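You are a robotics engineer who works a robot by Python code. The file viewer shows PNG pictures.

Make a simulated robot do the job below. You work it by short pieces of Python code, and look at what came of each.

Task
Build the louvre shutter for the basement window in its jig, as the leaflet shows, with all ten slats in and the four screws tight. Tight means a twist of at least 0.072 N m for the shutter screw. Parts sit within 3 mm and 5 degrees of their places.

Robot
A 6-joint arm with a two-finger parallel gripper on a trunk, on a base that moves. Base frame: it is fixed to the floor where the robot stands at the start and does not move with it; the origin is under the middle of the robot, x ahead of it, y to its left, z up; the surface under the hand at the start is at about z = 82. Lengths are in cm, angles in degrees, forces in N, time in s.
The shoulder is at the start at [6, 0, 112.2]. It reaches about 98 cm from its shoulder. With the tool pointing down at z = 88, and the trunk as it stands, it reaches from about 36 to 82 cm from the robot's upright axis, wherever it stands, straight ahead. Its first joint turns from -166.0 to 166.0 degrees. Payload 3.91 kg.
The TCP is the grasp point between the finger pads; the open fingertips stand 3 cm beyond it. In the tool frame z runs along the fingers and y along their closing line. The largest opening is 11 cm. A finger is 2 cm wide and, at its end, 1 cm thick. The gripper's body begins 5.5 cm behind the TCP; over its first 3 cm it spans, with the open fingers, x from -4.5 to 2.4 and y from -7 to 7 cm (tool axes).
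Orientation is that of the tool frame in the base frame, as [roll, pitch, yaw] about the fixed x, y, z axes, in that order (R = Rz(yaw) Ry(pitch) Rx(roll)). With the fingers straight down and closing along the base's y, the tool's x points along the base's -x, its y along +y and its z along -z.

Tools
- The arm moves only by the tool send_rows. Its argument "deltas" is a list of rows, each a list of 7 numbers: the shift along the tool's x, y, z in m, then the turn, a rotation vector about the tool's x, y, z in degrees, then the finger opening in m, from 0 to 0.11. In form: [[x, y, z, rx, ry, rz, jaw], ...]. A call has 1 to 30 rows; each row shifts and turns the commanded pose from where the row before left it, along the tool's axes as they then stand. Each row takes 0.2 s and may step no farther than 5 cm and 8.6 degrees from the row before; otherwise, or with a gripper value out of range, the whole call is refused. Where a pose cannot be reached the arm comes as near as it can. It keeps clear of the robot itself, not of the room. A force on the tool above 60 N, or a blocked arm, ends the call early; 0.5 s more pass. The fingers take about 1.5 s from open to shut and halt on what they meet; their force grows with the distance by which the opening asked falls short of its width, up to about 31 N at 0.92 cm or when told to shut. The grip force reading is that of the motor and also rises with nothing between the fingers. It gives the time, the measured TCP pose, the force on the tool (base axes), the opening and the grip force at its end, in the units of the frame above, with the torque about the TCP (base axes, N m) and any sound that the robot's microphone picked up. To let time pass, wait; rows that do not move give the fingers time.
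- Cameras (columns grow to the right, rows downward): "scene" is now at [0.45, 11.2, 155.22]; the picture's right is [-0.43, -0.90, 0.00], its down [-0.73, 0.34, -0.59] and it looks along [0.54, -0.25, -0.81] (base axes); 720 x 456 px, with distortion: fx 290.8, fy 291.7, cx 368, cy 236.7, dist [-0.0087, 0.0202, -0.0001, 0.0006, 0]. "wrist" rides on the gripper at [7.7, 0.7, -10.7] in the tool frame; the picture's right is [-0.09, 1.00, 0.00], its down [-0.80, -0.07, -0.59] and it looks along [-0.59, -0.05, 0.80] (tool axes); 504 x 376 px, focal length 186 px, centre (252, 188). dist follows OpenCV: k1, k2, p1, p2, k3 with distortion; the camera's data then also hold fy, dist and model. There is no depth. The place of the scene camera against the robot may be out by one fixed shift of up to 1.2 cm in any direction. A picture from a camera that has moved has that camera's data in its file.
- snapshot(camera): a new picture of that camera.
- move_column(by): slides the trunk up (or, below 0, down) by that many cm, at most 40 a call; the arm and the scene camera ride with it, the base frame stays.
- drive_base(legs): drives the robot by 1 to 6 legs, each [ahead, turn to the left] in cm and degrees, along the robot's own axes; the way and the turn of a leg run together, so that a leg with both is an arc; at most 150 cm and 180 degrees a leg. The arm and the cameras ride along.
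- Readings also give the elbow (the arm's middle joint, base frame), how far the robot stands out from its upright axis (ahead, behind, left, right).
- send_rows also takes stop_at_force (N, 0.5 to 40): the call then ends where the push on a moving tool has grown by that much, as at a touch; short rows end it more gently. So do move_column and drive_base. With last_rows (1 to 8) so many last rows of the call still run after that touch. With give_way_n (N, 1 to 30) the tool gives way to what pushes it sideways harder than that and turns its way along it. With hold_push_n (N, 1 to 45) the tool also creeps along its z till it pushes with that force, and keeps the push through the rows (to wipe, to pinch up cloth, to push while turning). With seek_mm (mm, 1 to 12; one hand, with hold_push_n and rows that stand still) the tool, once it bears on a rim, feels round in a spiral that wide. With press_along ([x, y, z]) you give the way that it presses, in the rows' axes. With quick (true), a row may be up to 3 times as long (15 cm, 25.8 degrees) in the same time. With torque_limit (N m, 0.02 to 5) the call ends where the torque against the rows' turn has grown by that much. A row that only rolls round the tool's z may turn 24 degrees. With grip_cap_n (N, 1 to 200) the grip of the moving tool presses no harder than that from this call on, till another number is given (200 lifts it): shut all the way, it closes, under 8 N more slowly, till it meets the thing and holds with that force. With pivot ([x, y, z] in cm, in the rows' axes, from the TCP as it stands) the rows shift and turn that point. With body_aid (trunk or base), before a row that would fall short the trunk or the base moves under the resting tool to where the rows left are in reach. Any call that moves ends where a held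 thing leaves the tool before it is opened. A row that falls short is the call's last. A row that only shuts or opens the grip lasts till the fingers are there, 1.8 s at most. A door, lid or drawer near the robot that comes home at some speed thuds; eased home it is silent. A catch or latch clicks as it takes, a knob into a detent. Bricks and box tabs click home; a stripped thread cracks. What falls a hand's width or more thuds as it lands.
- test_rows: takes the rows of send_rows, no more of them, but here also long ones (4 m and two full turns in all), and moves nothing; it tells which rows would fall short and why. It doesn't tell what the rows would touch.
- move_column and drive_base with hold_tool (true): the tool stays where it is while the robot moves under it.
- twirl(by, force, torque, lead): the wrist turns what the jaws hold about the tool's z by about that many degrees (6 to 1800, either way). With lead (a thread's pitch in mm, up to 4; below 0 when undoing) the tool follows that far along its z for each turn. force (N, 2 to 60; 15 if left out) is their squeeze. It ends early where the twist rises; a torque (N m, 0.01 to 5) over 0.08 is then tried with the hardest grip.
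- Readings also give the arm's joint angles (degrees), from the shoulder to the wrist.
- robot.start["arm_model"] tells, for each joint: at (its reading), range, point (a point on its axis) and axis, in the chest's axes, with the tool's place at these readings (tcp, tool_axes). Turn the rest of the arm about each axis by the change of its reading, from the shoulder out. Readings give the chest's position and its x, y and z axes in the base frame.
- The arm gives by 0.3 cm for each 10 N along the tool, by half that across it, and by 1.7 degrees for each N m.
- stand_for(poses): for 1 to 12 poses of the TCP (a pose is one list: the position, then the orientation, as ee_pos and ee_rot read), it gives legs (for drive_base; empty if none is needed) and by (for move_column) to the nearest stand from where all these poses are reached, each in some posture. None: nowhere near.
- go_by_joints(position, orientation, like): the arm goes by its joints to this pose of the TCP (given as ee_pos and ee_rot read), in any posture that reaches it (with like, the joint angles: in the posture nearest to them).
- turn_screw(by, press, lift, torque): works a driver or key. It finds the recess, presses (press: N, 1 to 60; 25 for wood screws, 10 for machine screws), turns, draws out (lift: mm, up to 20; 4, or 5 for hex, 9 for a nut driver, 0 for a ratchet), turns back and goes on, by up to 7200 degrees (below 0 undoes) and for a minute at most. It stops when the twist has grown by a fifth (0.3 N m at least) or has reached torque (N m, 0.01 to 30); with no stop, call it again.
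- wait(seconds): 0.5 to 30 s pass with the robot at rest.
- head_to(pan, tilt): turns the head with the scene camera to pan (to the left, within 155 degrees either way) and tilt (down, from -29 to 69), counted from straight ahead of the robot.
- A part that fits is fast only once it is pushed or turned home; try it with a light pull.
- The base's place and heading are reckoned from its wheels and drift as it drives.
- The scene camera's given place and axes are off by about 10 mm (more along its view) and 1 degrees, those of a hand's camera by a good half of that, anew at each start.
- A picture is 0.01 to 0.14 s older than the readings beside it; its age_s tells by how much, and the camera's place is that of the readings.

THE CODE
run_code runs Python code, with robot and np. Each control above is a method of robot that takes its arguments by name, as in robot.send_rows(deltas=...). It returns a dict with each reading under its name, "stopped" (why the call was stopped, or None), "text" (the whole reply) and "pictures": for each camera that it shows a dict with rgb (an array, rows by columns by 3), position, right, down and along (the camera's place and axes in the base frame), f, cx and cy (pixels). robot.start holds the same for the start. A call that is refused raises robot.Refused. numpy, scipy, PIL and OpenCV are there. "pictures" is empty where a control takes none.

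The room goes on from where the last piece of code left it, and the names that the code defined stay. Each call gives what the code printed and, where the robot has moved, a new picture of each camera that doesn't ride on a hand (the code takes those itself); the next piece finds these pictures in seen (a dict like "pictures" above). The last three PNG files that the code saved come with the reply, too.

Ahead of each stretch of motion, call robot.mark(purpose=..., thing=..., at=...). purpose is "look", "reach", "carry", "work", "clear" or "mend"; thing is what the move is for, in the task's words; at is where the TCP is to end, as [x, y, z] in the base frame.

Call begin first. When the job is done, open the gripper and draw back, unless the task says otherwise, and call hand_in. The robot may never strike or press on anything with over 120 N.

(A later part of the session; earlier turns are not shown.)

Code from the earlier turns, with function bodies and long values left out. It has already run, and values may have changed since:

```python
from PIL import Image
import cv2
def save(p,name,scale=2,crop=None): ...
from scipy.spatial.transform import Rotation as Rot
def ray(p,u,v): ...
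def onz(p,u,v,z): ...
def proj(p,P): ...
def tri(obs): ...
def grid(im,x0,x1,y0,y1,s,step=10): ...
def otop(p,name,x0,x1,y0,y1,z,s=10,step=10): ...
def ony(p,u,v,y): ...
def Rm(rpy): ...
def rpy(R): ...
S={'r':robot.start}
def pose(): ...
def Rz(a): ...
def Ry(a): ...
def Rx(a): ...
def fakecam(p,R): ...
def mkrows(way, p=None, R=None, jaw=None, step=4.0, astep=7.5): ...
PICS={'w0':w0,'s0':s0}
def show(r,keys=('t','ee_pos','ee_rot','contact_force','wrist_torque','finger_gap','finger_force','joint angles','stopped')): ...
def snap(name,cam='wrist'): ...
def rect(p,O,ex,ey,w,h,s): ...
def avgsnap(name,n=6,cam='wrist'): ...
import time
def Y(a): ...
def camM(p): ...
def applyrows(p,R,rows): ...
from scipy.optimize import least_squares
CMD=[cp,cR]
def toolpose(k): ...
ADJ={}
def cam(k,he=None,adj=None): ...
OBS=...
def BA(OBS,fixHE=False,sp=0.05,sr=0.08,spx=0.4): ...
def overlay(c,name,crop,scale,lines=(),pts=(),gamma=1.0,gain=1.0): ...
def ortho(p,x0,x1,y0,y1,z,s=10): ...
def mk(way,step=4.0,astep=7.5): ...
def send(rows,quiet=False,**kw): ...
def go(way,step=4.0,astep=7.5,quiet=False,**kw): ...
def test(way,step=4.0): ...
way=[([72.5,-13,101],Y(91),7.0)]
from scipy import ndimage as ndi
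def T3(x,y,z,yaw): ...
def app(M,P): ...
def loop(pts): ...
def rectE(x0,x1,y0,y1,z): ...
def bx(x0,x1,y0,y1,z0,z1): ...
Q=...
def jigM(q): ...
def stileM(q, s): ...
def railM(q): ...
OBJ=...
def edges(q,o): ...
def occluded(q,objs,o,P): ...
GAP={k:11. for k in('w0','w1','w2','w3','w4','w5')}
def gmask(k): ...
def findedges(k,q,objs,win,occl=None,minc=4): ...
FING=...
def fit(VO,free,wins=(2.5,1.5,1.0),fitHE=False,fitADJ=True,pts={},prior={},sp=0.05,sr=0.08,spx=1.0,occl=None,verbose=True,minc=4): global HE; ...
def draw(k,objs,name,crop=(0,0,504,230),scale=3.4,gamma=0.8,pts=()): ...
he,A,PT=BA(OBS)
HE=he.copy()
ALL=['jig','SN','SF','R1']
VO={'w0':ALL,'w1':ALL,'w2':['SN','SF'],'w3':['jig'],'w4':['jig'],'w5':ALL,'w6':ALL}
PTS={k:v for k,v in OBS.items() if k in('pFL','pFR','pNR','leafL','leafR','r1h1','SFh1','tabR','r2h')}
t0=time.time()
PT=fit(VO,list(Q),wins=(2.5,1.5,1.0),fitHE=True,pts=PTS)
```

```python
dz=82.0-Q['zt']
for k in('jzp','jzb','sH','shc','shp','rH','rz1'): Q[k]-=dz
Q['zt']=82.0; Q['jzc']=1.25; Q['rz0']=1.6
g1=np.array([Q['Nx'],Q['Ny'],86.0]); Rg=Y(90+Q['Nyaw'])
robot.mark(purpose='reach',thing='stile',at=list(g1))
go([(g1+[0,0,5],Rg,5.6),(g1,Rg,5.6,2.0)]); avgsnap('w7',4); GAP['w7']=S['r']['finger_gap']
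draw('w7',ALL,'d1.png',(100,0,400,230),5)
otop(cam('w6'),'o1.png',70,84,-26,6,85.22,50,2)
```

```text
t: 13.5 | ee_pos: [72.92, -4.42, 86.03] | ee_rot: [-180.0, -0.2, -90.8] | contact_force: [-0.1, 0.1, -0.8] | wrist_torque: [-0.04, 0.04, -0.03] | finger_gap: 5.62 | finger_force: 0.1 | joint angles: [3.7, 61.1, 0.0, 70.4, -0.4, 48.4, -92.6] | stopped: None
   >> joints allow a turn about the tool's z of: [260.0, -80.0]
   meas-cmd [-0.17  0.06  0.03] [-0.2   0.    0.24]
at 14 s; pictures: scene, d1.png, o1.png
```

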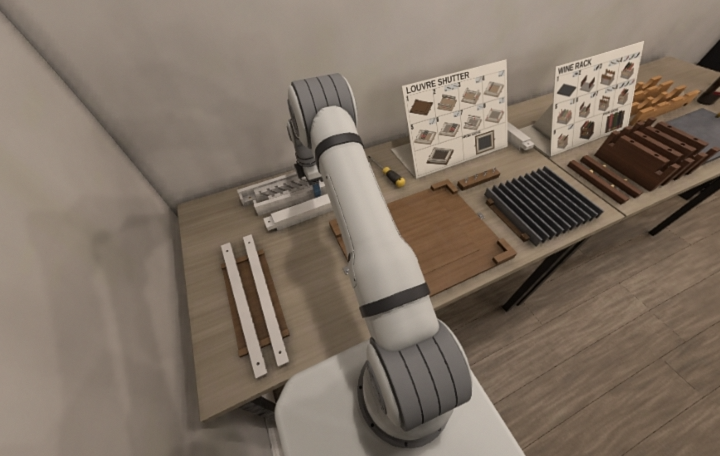

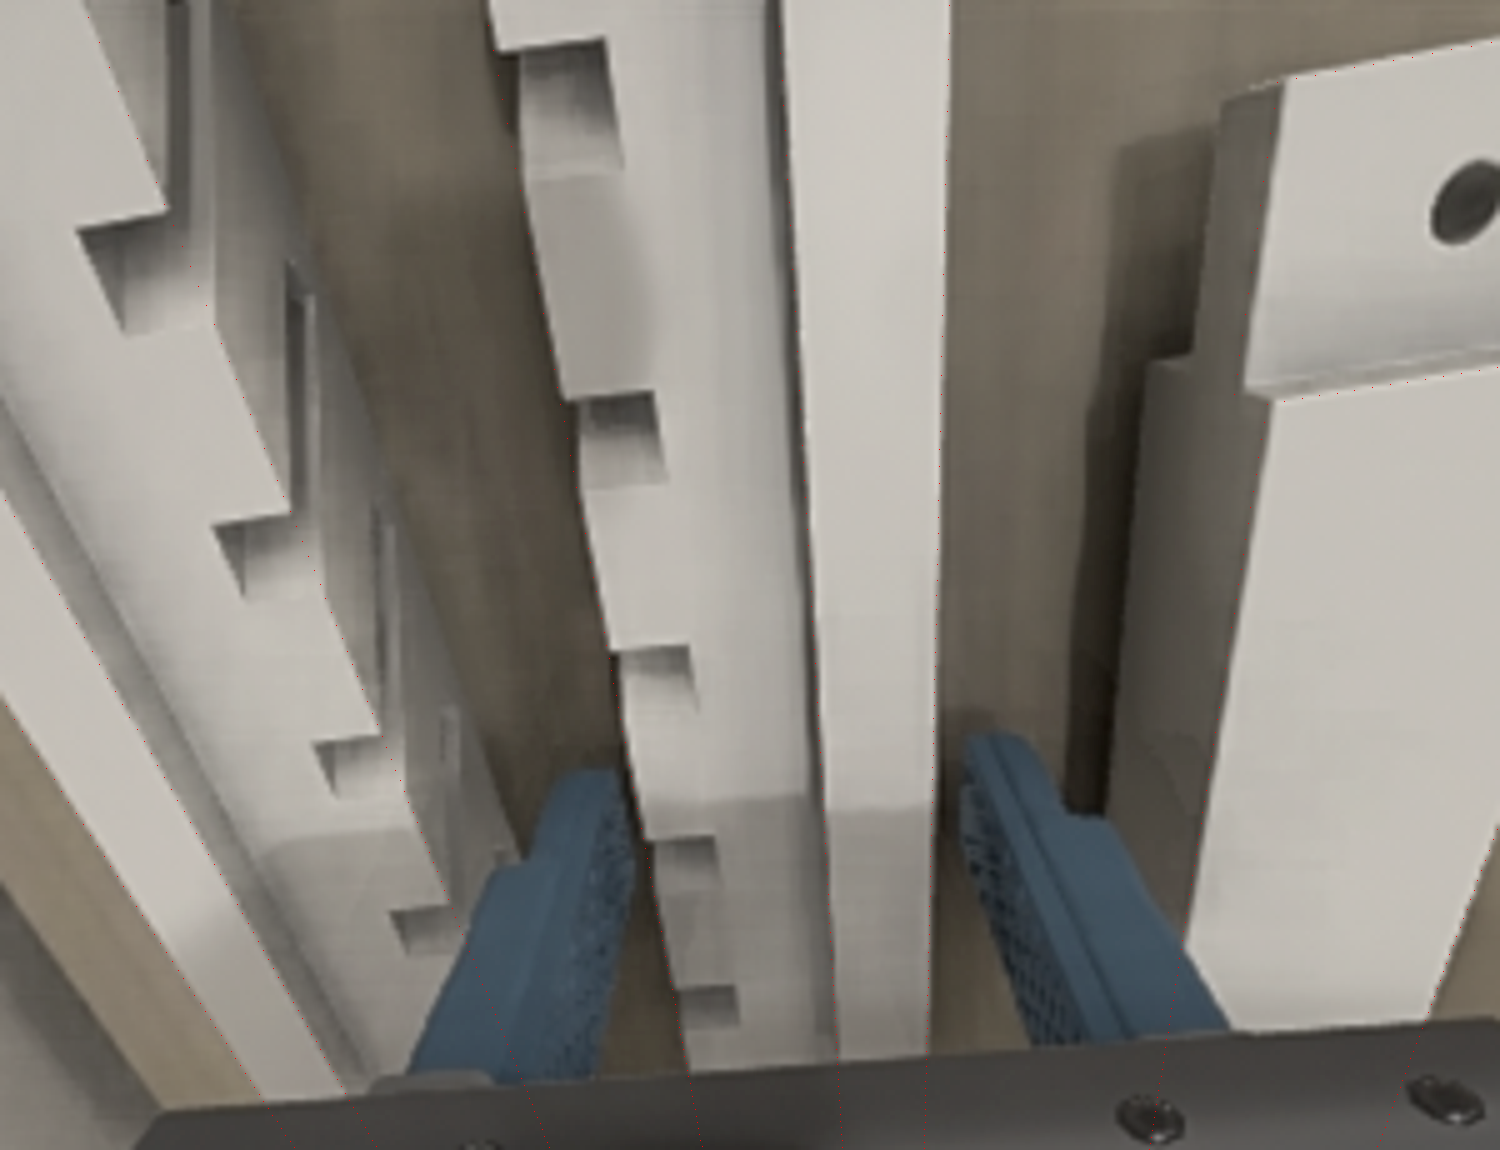

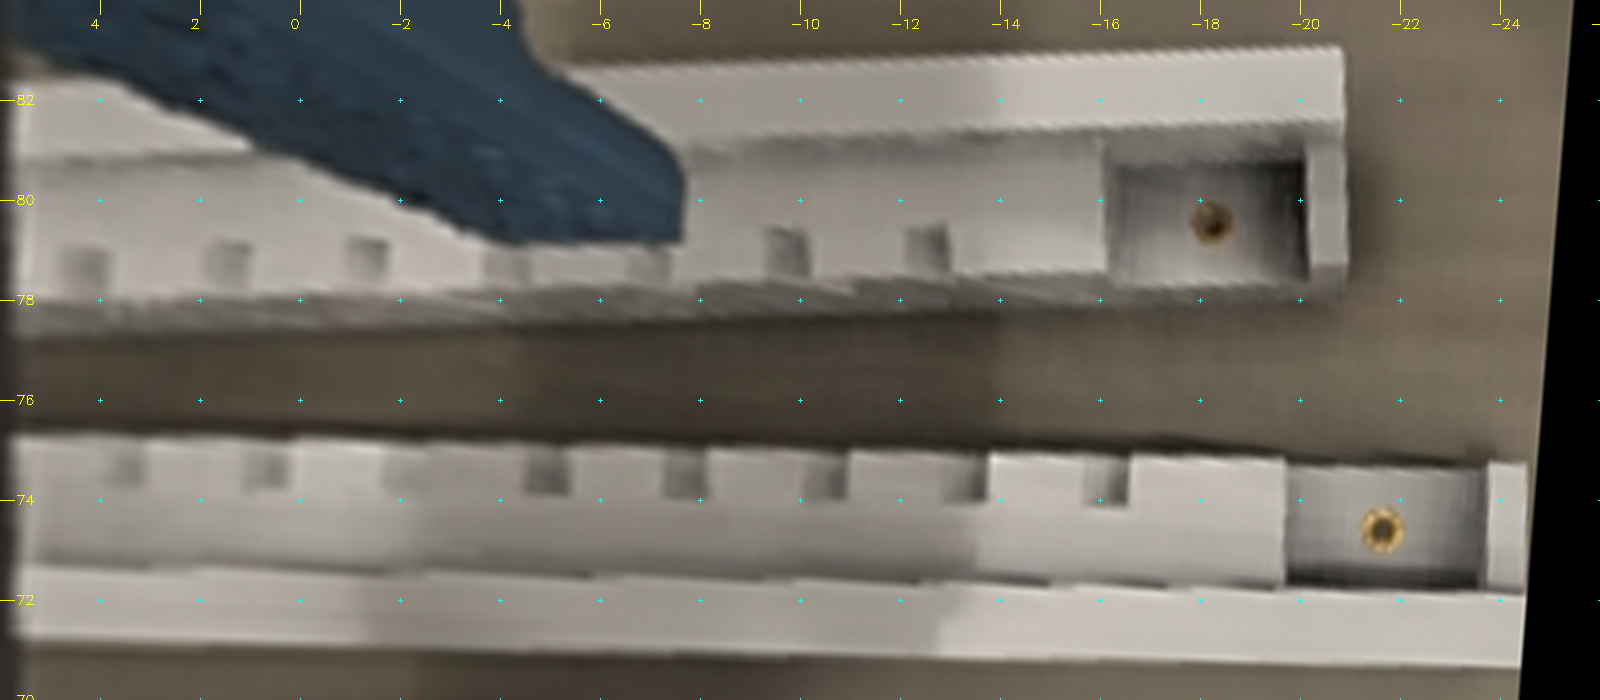

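```python
Q.update(s0=-11.66,sp=2.8,sw=0.92,sd=1.0,slean=45.,shb=0.6)
_stile0=stileM
def stileM(q,s):
    E,B=_stile0(q,s); W,hc=q['sW'],q['shc']; xi=s*W/2; xd=s*(W/2-q['sd']); t=np.tan(np.radians(q['slean']))
    E=E[:4]+E[5:]; prev=-q['sLc']
    for i in range(10):
        a=q['s0']+i*q['sp']-q['sw']/2; b=a+q['sw']; h=hc-q['shb']
        E+=[((xi,prev,hc),(xi,a,hc)),((xi,a,hc),(xd,a,hc)),((xd,a,hc),(xd,b,hc)),((xd,b,hc),(xi,b,hc)),((xi,a,hc),(xi,a-h*t,hc-h)),((xi,b,hc),(xi,b-h*t,hc-h))]; prev=b
    E+=[((xi,prev,hc),(xi,q['sLc'],hc))]
    return E,B
VO['w7']=['SN','SF','R1']
fr=[k for k in Q if k not in('zt','jcx','jcy','jzc','rz0','shb')]
PT=fit(VO,fr,wins=(1.5,1.0),fitHE=True,pts=PTS)
draw('w7',ALL,'d1.png',(60,0,300,230),6);draw('w5',ALL,'d2.png',(30,100,160,230),9);draw('w1',ALL,'d3.png',(255,130,440,190),9)
```

```text
jx=40.65(0.03)  jy=-25.89(0.03)  jyaw=0.34(0.06)  ja=20.02(0.02)  jb=15.04(0.02)  jw=1.95(0.01)  jly=5.03(0.02)  jlx=4.03(0.02)  jzp=1.03(0.06)  jzb=2.42(0.06)  sL=20.03(0.03)  sW=4.03(0.01)  sH=4.02(0.06)  stw=1.42(0.01)  shc=3.24(0.06)  ste=0.79(0.01)  sLc=15.20(0.03)  shp=1.62(0.07)  rL=10.96(0.02)  rW=1.99(0.01)  rH=3.82(0.06)  rT=13.56(0.02)  rz1=3.00(0.06)  Nx=73.08(0.04)  Ny=-4.48(0.04)  Nyaw=-1.03(0.07)  Fx=80.14(0.05)  Fy=-0.88(0.05)  Fyaw=1.67(0.07)  R1x=65.12(0.04)  R1y=0.63(0.04)  R1yaw=1.93(0.08)  s0=-11.62(0.02)  sp=2.80(0.01)  sw=0.94(0.01)  sd=1.01(0.01)  slean=45.52(0.25)
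HE [-0.04 -0.55 -0.18 -0.05 -0.39  0.37 -0.04] [0.04 0.03 0.06 0.04 0.05 0.06 0.09]
w0/jig:n346 med0.13  w0/SN:n206 med0.13  w0/SF:n155 med0.13  w0/R1:n171 med0.14  w1/jig:n394 med0.13  w1/SN:n282 med0.13  w1/SF:n284 med0.12  w1/R1:n219 med0.14  w2/SN:n97 med0.14  w2/SF:n177 med0.13  w3/jig:n310 med0.13  w4/jig:n383 med0.12  w5/jig:n404 med0.12  w5/SN:n220 med0.12  w5/SF:n330 med0.13  w5/R1:n24 med0.13  w6/jig:n259 med0.12  w6/SN:n443 med0.13  w6/SF:n344 med0.13  w6/R1:n103 med0.13  w7/SN:n341 med0.12  w7/SF:n523 med0.13  w7/R1:n284 med0.10
{'w0': array([ 0.  ,  0.02,  0.02, -0.04,  0.02, -0.04]), 'w1': array([ 0.01, -0.04, -0.01,  0.01, -0.04, -0.02]), 'w2': array([-0.08,  0.01, -0.07, -0.02,  0.09,  0.1 ]), 'w3': array([ 0.09,  0.01,  0.04, -0.05, -0.1 , -0.03]), 'w4': array([0.01, 0.01, 0.02, 0.  , 0.01, 0.05]), 'w5': array([-0.04, -0.01,  0.04, -0.  , -0.02, -0.04]), 'w6': array([-0.01, -0.01, -0.02,  0.01,  0.02, -0.01]), 'w7': array([ 0.02,  0.01, -0.01, -0.02,  0.04,  0.  ])}
at 14 s; pictures: d1.png, d2.png, d3.png
```

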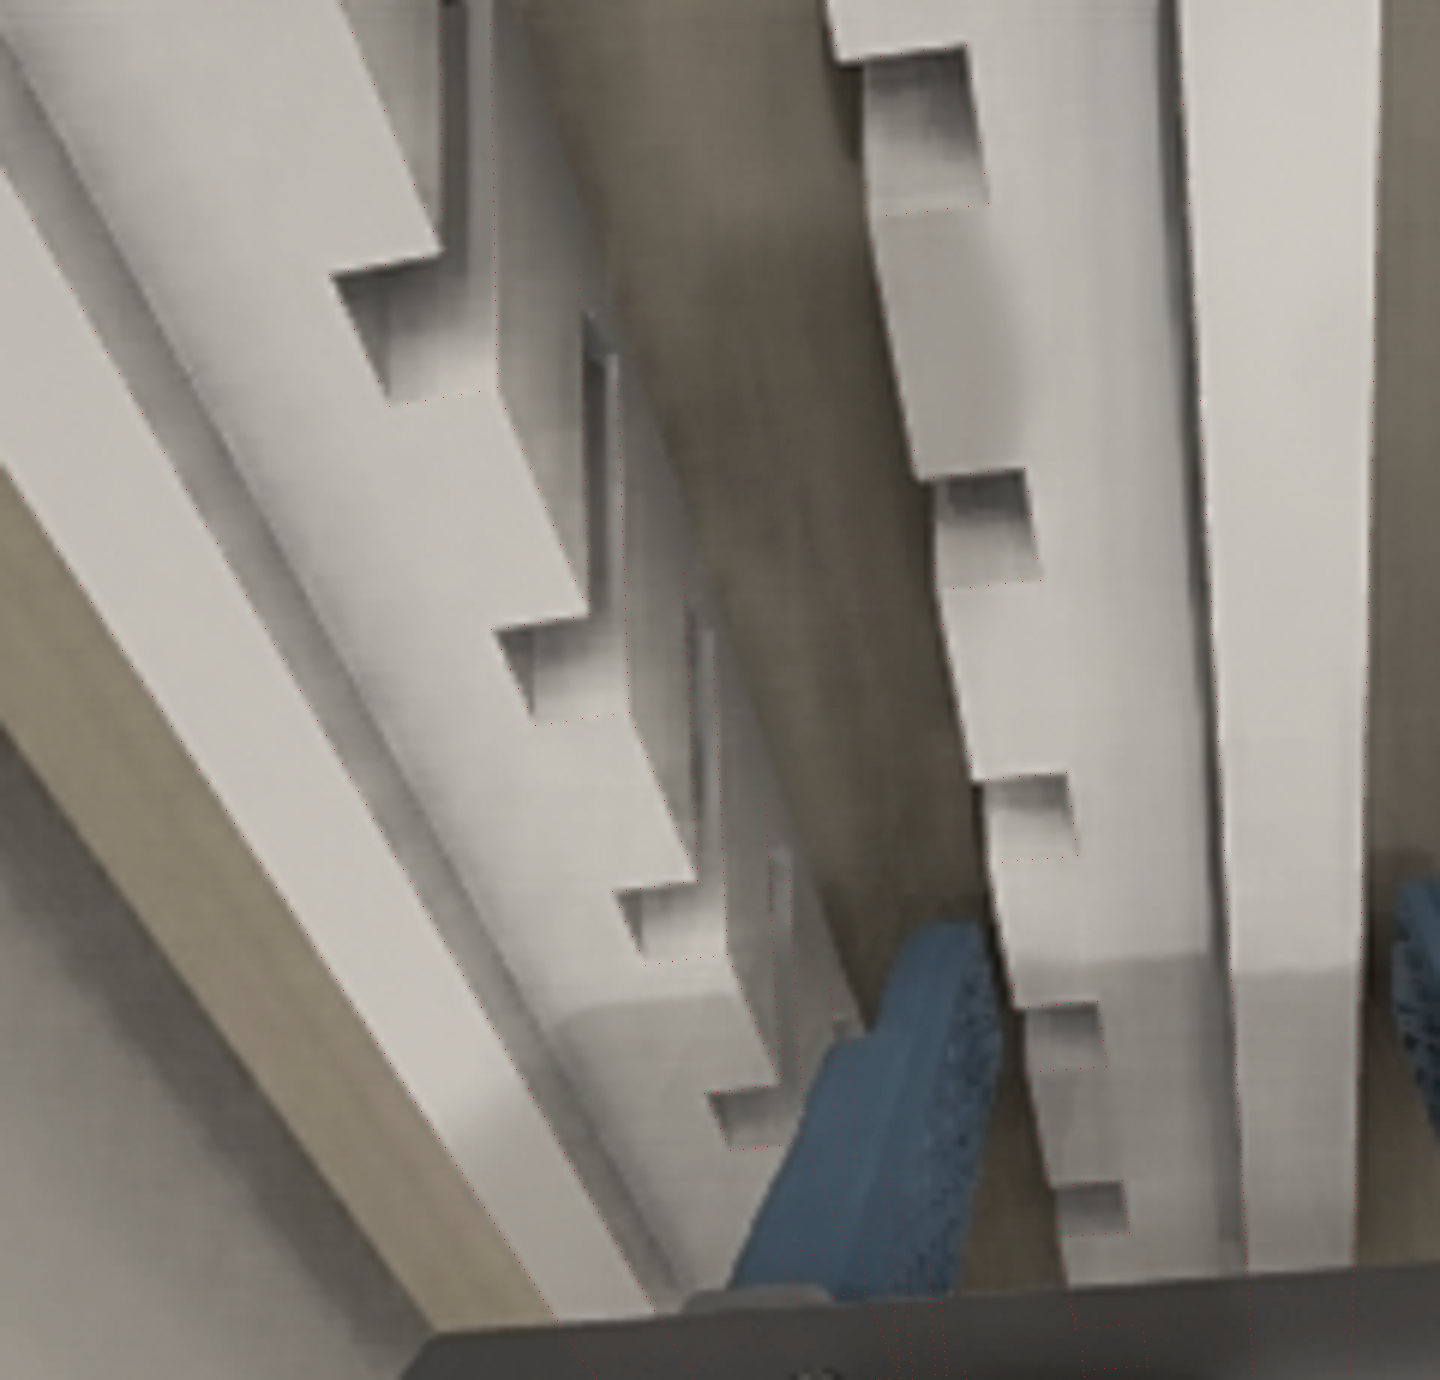

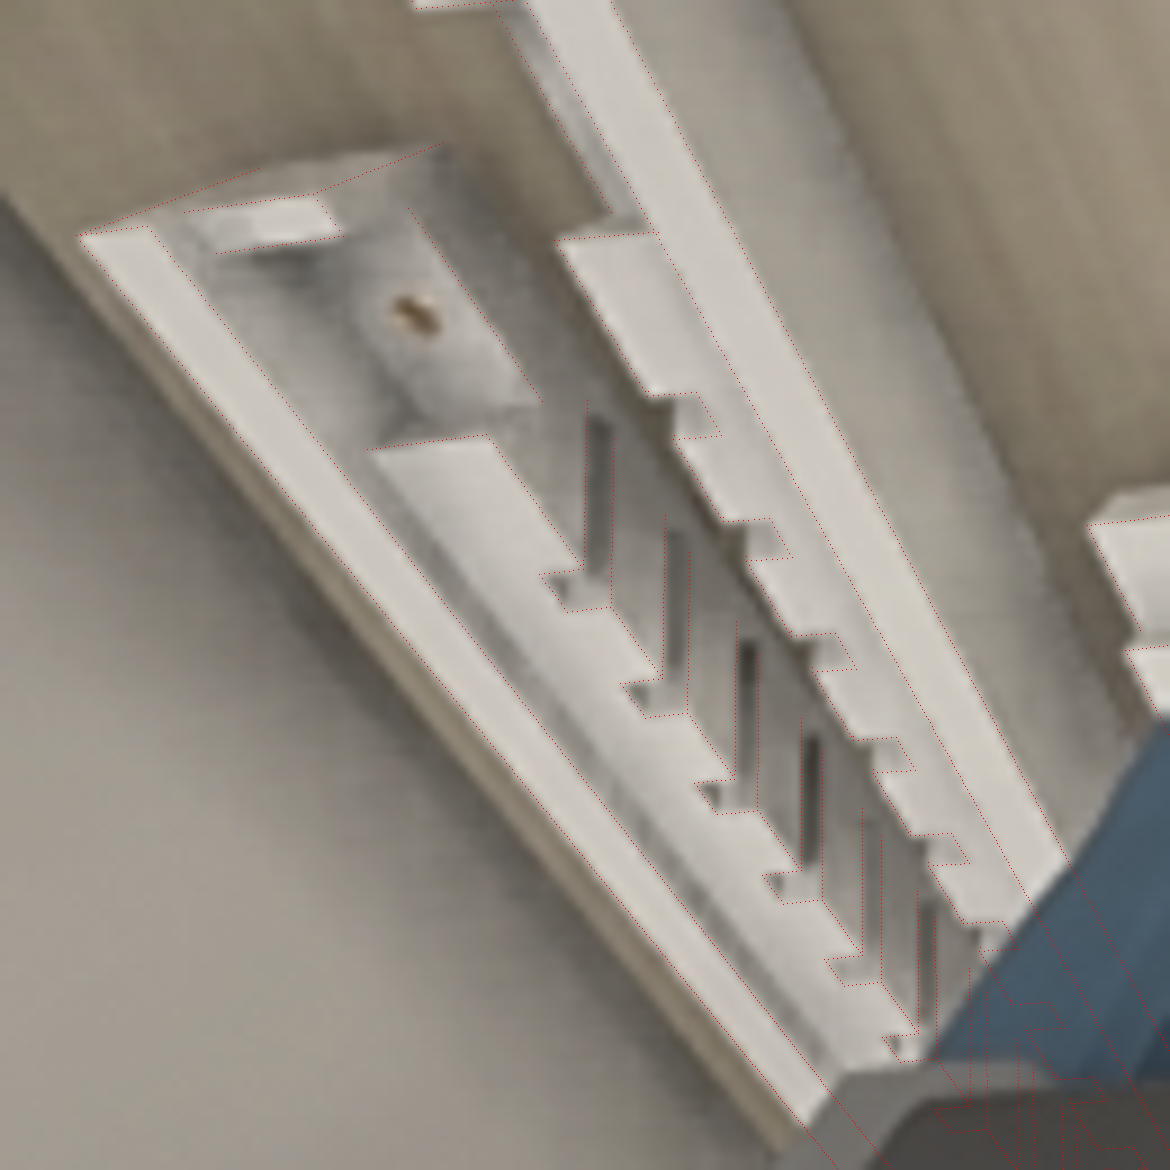

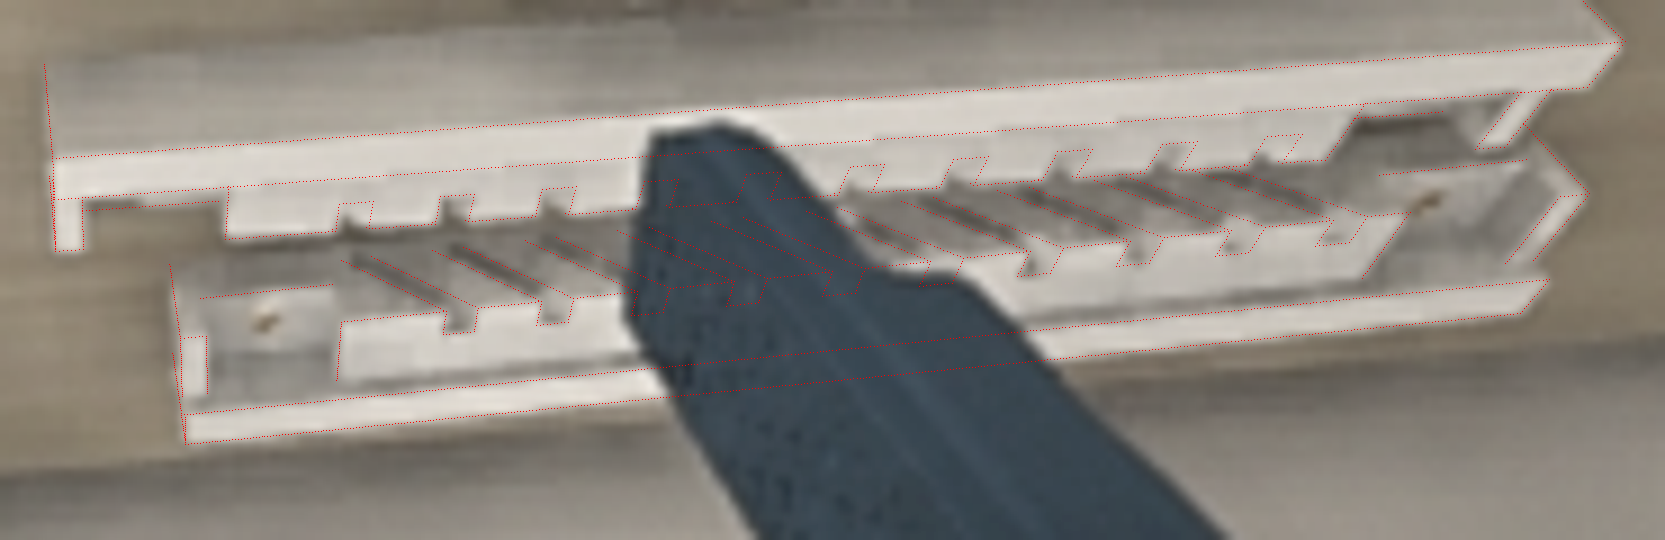

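```python
def T6(v):
    M=np.eye(4); M[:3,:3]=Rot.from_rotvec(v[3:],degrees=True).as_matrix(); M[:3,3]=v[:3]; return M
def TM(p,R):
    M=np.eye(4); M[:3,:3]=R; M[:3,3]=p; return M
inv=np.linalg.inv
def look(name,n=3):
    avgsnap(name,n); GAP[name]=S['r']['finger_gap']; return cam(name)
HK=['hx','hy','hz','hrx','hry','hrz']
def inhand(k,G0,model,wins=(4,2,1),sig=(.3,.3,.3,1.5,1.5,1.5),free=HK,verbose=True):
    # G0: object pose in the tool frame; returns the refined one
    Tt=TM(*cam(k)['tool'])
    for n in HK: Q[n]=0.
    OBJ['H']=lambda q:(Tt@G0@T6(np.array([q[n] for n in HK])),*model(q))
    fit({k:['H']},list(free),wins=wins,fitADJ=False,prior={n:(0,s) for n,s in zip(HK,sig)},verbose=verbose)
    return G0@T6(np.array([Q[n] for n in HK]))
G0=inv(TM(*cam('w7')['tool']))@OBJ['SN'](Q)[0]
robot.mark(purpose='reach',thing='stile',at=list(g1))
go([(None,None,0.0)])
robot.mark(purpose='carry',thing='stile',at=[53.6,-25.8,87])
go([(g1+[0,0,2],None,None,1.0),(g1+[-1,0,9],None,None)])
look('h1'); G=inhand('h1',G0,lambda q:stileM(q,1)); print(G)
draw('h1',['H'],'d1.png',(100,0,400,230),4)
```

```text
t: 15.1 | ee_pos: [72.9, -4.47, 86.06] | ee_rot: [180.0, -0.3, -91.2] | contact_force: [-0.2, -0.1, 1.0] | wrist_torque: [0.0, -0.04, 0.02] | finger_gap: 3.97 | finger_force: 31.1 | joint angles: [3.8, 61.0, 0.0, 70.6, -0.4, 48.4, -92.3] | stopped: None
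   >> mean force: [0.17, -0.22, 0.02] / joints allow a turn about the tool's z of: [260.0, -80.0]
   meas-cmd [-0.19  0.01  0.06] [-0.3   0.01 -0.16]
t: 16.5 | ee_pos: [71.96, -4.53, 95.07] | ee_rot: [179.7, -0.1, -91.2] | contact_force: [0.5, -0.3, -2.0] | wrist_torque: [-0.01, 0.01, 0.02] | finger_gap: 3.97 | finger_force: 31.4 | joint angles: [3.8, 52.0, 0.0, 73.2, -0.2, 55.1, -92.5] | stopped: None
   >> joints allow a turn about the tool's z of: [260.0, -80.0]
   meas-cmd [-0.13 -0.05  0.07] [-0.09  0.3  -0.16]
hx=-0.12(0.04)  hy=0.01(0.01)  hz=0.05(0.03)  hrx=0.15(0.22)  hry=0.05(0.57)  hrz=0.51(0.06)
h1/H:n290 med0.13
[[-0.01 -1.    0.01 -0.04]
 [-1.    0.01 -0.   -0.01]
 [ 0.   -0.01 -1.    3.93]
 [ 0.    0.    0.    1.  ]]
at 17 s; pictures: scene, d1.png
```

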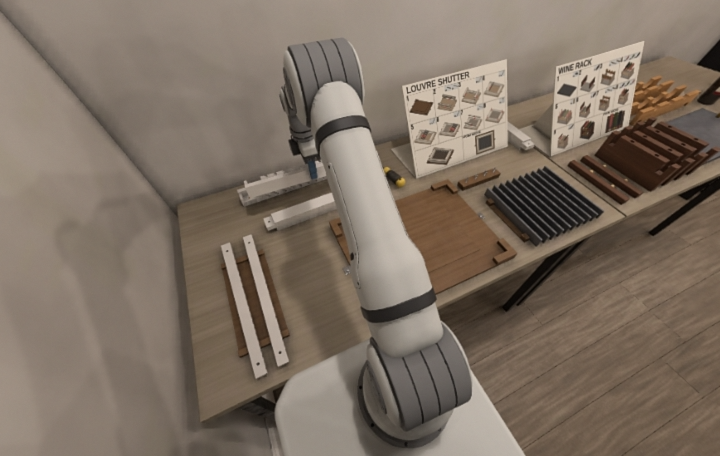

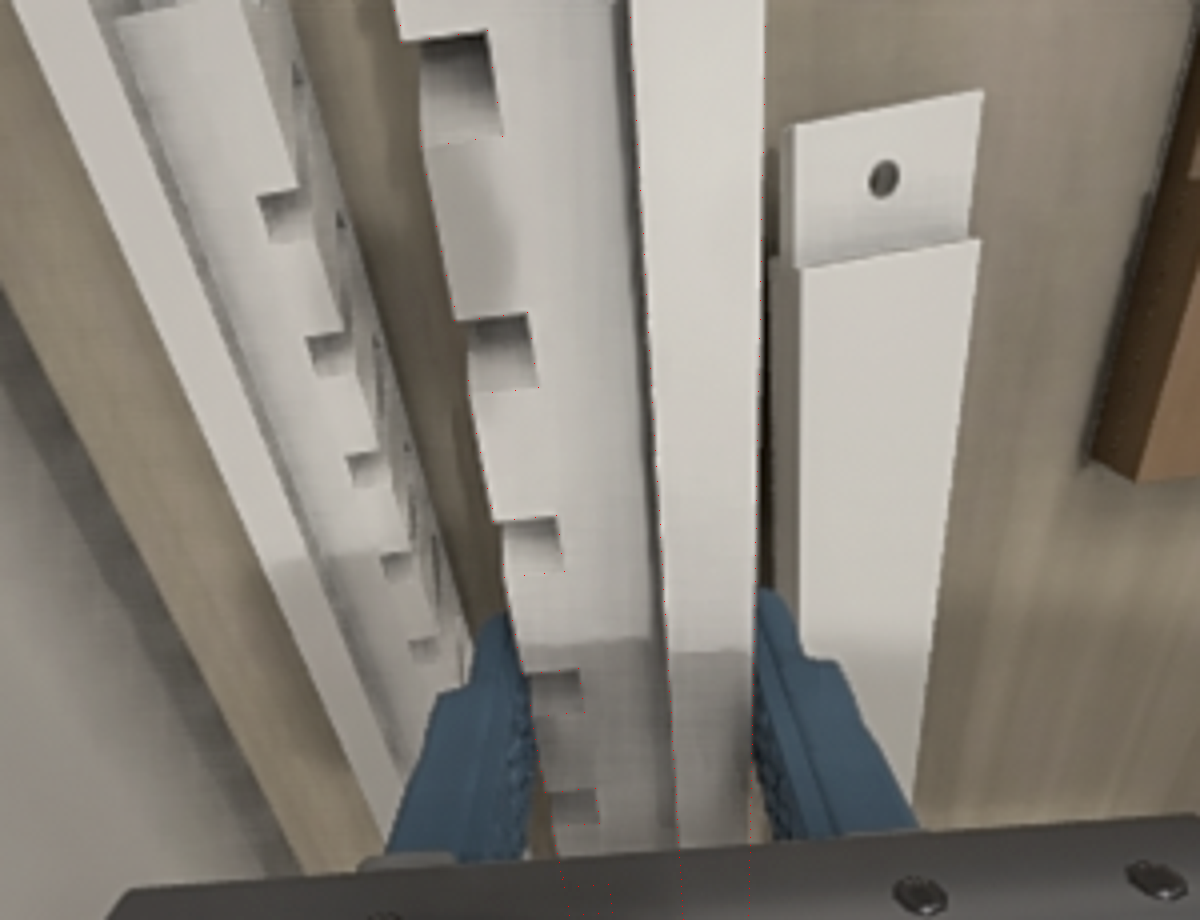

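```python
np.set_printoptions(precision=3)
def TJ(): return T3(Q['jx'],Q['jy'],Q['zt'],Q['jyaw'])
def tr(x,y,z): return T3(x,y,z,0)
def rot(R): return TM(np.zeros(3),R)
def W_(T,jaw=None,step=None):
    return (T[:3,3].copy(),T[:3,:3].copy(),jaw)+((step,) if step else ())
print(G, rpy(G[:3,:3]))
def stilepose(side,inw,dy,dz,tilt,yawobj,low=1):
    # side +1 far, -1 near; low end at jig y = low*20; dy: offset away from the low end; dz: height of the low end
    return TJ()@tr(side*(13.02-inw),low*(20-dy),Q['jzp']+dz)@rot(Rx(-low*tilt))@tr(0,-low*20,0)@rot(Rz(yawobj))
TA=stilepose(1,0.35,0.3,2.6,2.2,180)@inv(G); print(TA[:3,3],rpy(TA[:3,:3]))
way=[([57,-11,96],Y(40),None),([50,-19,95],Y(-30),None),(TA[:3,3]+[0,0,1],Y(-80),None),W_(TA)]
test(way)
go(way); look('h2')
G2=inhand('h2',G,lambda q:stileM(q,1))
draw('h2',['H','jig'],'d1.png')
```

```text
[[-0.005 -1.     0.008 -0.037]
 [-1.     0.005 -0.    -0.008]
 [ 0.    -0.008 -1.     3.934]
 [ 0.     0.     0.     1.   ]] [-179.566   -0.01   -90.295]
[ 53.326 -25.94   90.325] [-179.999    1.766   90.048]
every row is in reach
t: 22.7 | ee_pos: [53.4, -25.97, 90.55] | ee_rot: [-179.9, 1.7, 90.1] | contact_force: [-0.7, 0.1, -2.2] | wrist_torque: [-0.01, 0.04, 0.02] | finger_gap: 3.97 | finger_force: 31.2 | joint angles: [28.2, 42.1, 0.0, 103.3, -2.8, 33.9, 63.9] | stopped: None
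   >> joints allow a turn about the tool's z of: [100.0, -230.0]
   meas-cmd [ 0.074 -0.03   0.225] [0.066 0.099 0.049]
hx=-0.01(0.04)  hy=-0.00(0.01)  hz=0.00(0.02)  hrx=-0.13(0.19)  hry=0.36(0.65)  hrz=-0.04(0.06)
h2/H:n291 med0.13
at 23 s; pictures: scene, d1.png
```

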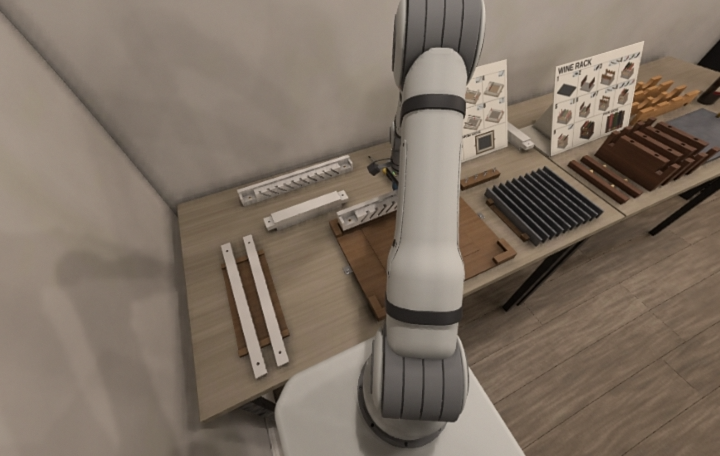

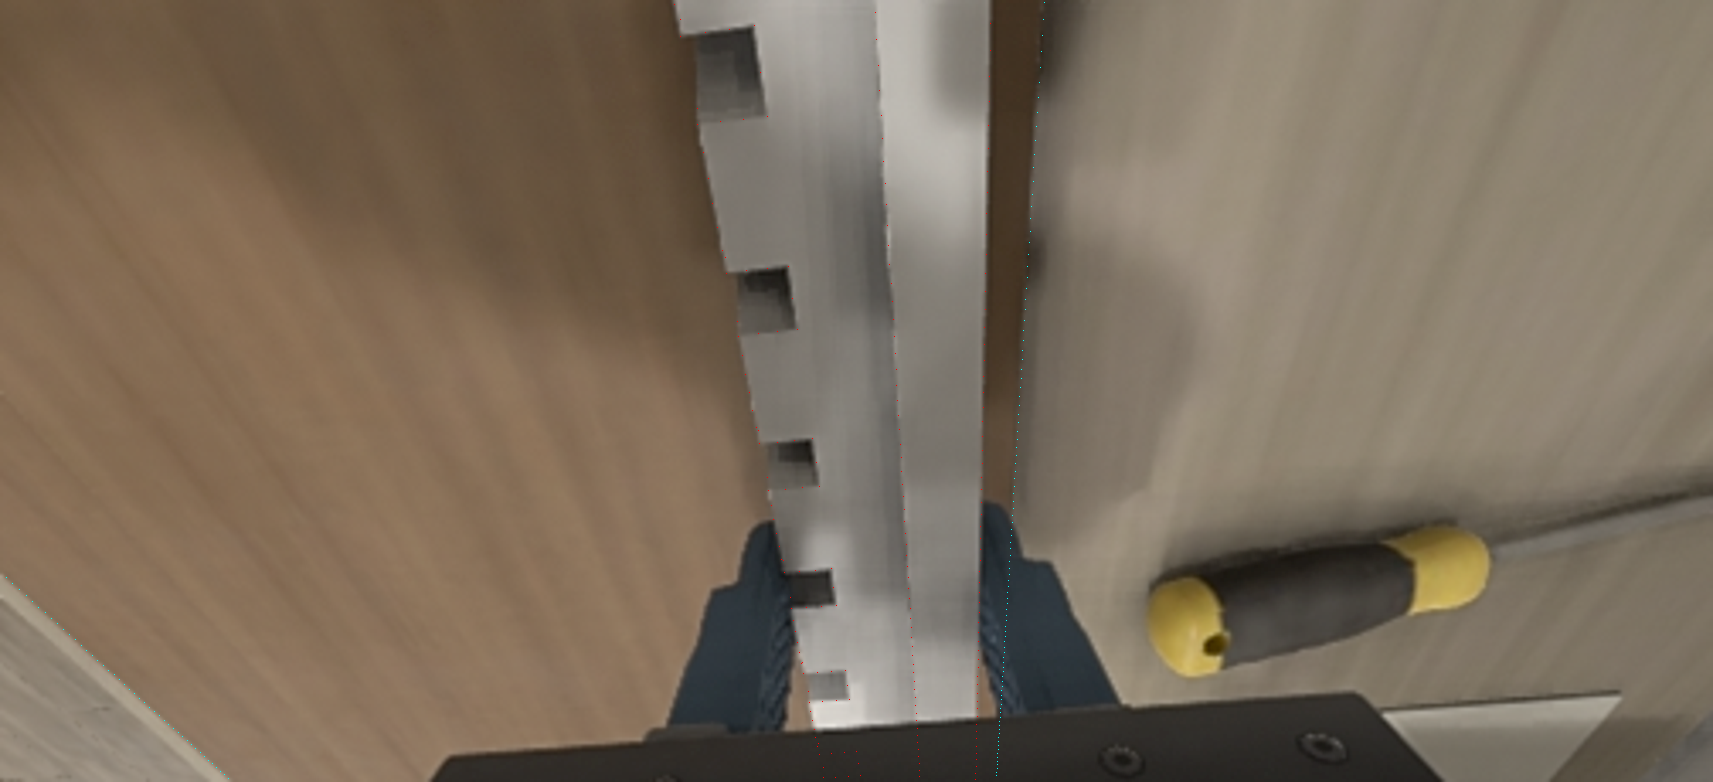

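```python
import re
def meanF(r):
    m=re.search(r'mean force: (\[.*?\])',r['text']); return np.array(eval(m.group(1))) if m else np.array(r['contact_force'])
STILL=lambda n=3:[(None,None,None)]*n
def est():
    # pose from the reading and from the camera data
    avgsnap('_',1); return TM(*toolpose('_'))
def injig(G,T=None):
    M=inv(TJ())@(est() if T is None else T)@G; return M
def rep(G,L=20):
    M=injig(G); print('   obj in jig',M[:3,3],rpy(M[:3,:3]),'ends',app(M,[0,L,0]),app(M,[0,-L,0]))
G=G2
TB=stilepose(1,0.35,0.3,0.55,2.2,180)@inv(G); TC=stilepose(1,0.35,-0.1,0.55,2.2,180)@inv(G)
r=go([W_(TB,None,0.7),W_(TC,None,0.1)]+STILL(),stop_at_force=12); rep(G)
```

```text
t: 25.1 | ee_pos: [53.34, -25.51, 88.38] | ee_rot: [-179.6, 2.2, 90.3] | contact_force: [-1.0, -3.4, -2.5] | wrist_torque: [-0.06, 0.01, 0.07] | finger_gap: 3.97 | finger_force: 30.9 | joint angles: [27.6, 44.2, 0.0, 103.6, -4.1, 31.6, 65.5] | stopped: None
   >> mean force: [-0.47, -3.51, -1.93] / joints allow a turn about the tool's z of: [100.0, -230.0]
   meas-cmd [0.004 0.024 0.106] [-0.301  0.034  0.215]
   obj in jig [12.672  0.033  2.435] [   2.495   -0.042 -179.817] ends [ 12.736 -19.948   3.305] [12.607 20.014  1.564]
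at 25 s; pictures: scene
```

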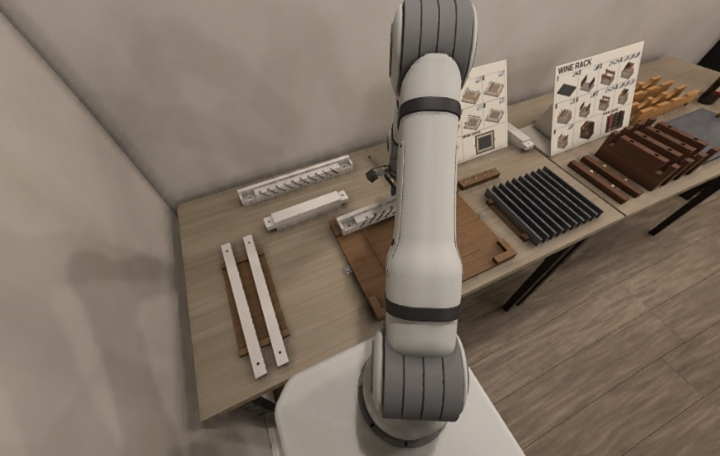

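```python
TD=stilepose(1,0.35,-0.09,0.55,0,180)@inv(G); TE=stilepose(1,-0.07,-0.05,0.55,0,180)@inv(G); TF=stilepose(1,-0.04,-0.02,-0.12,0,180)@inv(G)
r=go([W_(TD,None,0.2),W_(TE,None,0.12)]+STILL(),stop_at_force=12); rep(G)
```

```text
t: 27.5 | ee_pos: [53.56, -25.77, 87.65] | ee_rot: [-179.4, 0.0, 90.2] | contact_force: [-2.8, -3.7, -2.5] | wrist_torque: [-0.14, 0.09, 0.02] | finger_gap: 3.97 | finger_force: 31.1 | joint angles: [28.3, 45.7, 0.0, 101.9, -0.5, 32.9, 61.9] | stopped: None
   >> mean force: [-1.96, -3.87, -2.64] / joints allow a turn about the tool's z of: [110.0, -230.0]
   meas-cmd [-0.198 -0.023  0.14 ] [-0.301  0.224  0.116]
   obj in jig [12.928  0.02   1.667] [   0.24    -0.242 -179.865] ends [ 12.975 -19.98    1.751] [12.88  20.02   1.583]
at 28 s; pictures: scene
```

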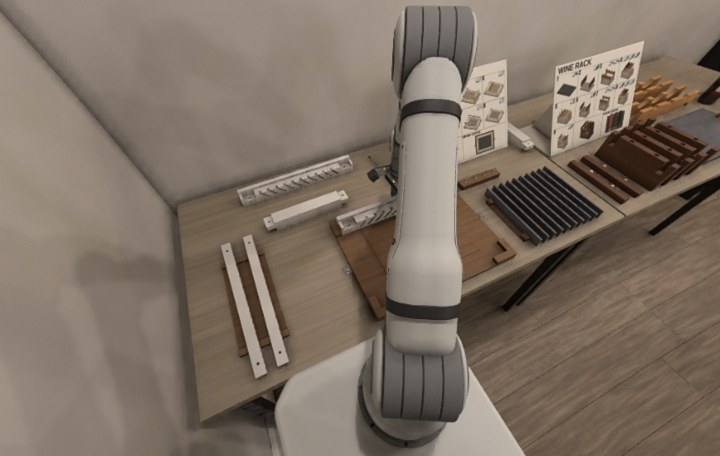

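```python
TF=stilepose(1,-0.07,-0.03,-0.22,0,180)@inv(G)
r=go([W_(TF,None,0.2)]+STILL(),stop_at_force=12); rep(G)
```

```text
t: 29.1 | ee_pos: [53.58, -25.86, 87.3] | ee_rot: [-179.9, -0.2, 90.1] | contact_force: [-1.6, -0.2, 5.4] | wrist_torque: [0.25, -0.11, 0.07] | finger_gap: 3.97 | finger_force: 31.2 | joint angles: [28.5, 46.4, 0.0, 101.8, 0.2, 32.2, 61.2] | stopped: None
   >> mean force: [-2.64, -0.51, 5.14] / joints allow a turn about the tool's z of: [110.0, -230.0]
   meas-cmd [-0.178 -0.093  0.56 ] [-0.1   -0.275  0.015]
   obj in jig [12.94  -0.066  1.245] [   0.104    0.197 -179.983] ends [ 12.946 -20.066   1.281] [12.934 19.934  1.208]
at 29 s; pictures: scene
```

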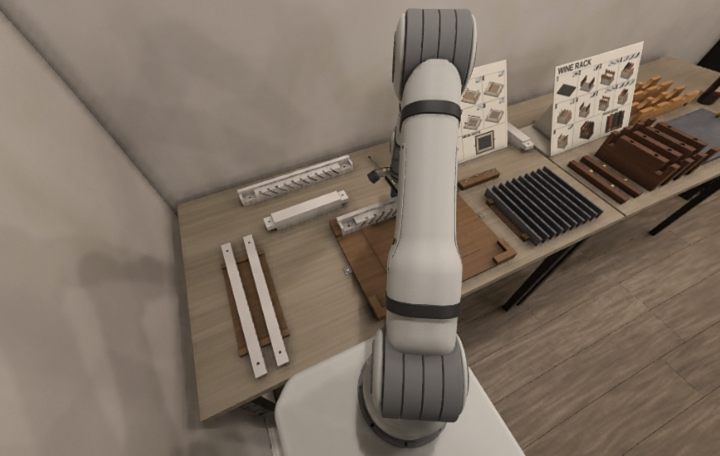

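```python
look('h3',5)
G3=inhand('h3',G,lambda q:stileM(q,1))
M=inv(TJ())@TM(*cam('h3')['tool'])@G3; print(M[:3,3],rpy(M[:3,:3]))
c=cam('h3')
L=[tuple(app(TJ(),[(x,-14,z),(x,14,z)])) for x,z in((10.9,1.25),)]
draw('h3',['H','jig'],'d1.png')
save(PICS['h3'],'d2.png',7,crop=(140,0,340,150))
save(PICS['w6'],'d3.png',12,crop=(380,40,470,120))
```

```text
hx=-0.00(0.04)  hy=-0.00(0.01)  hz=0.00(0.02)  hrx=-0.10(0.18)  hry=0.06(0.62)  hrz=-0.02(0.06)
h3/H:n291 med0.13
[12.941 -0.064  1.248] [   0.003    0.252 -180.   ]
at 29 s; pictures: d1.png, d2.png, d3.png
```

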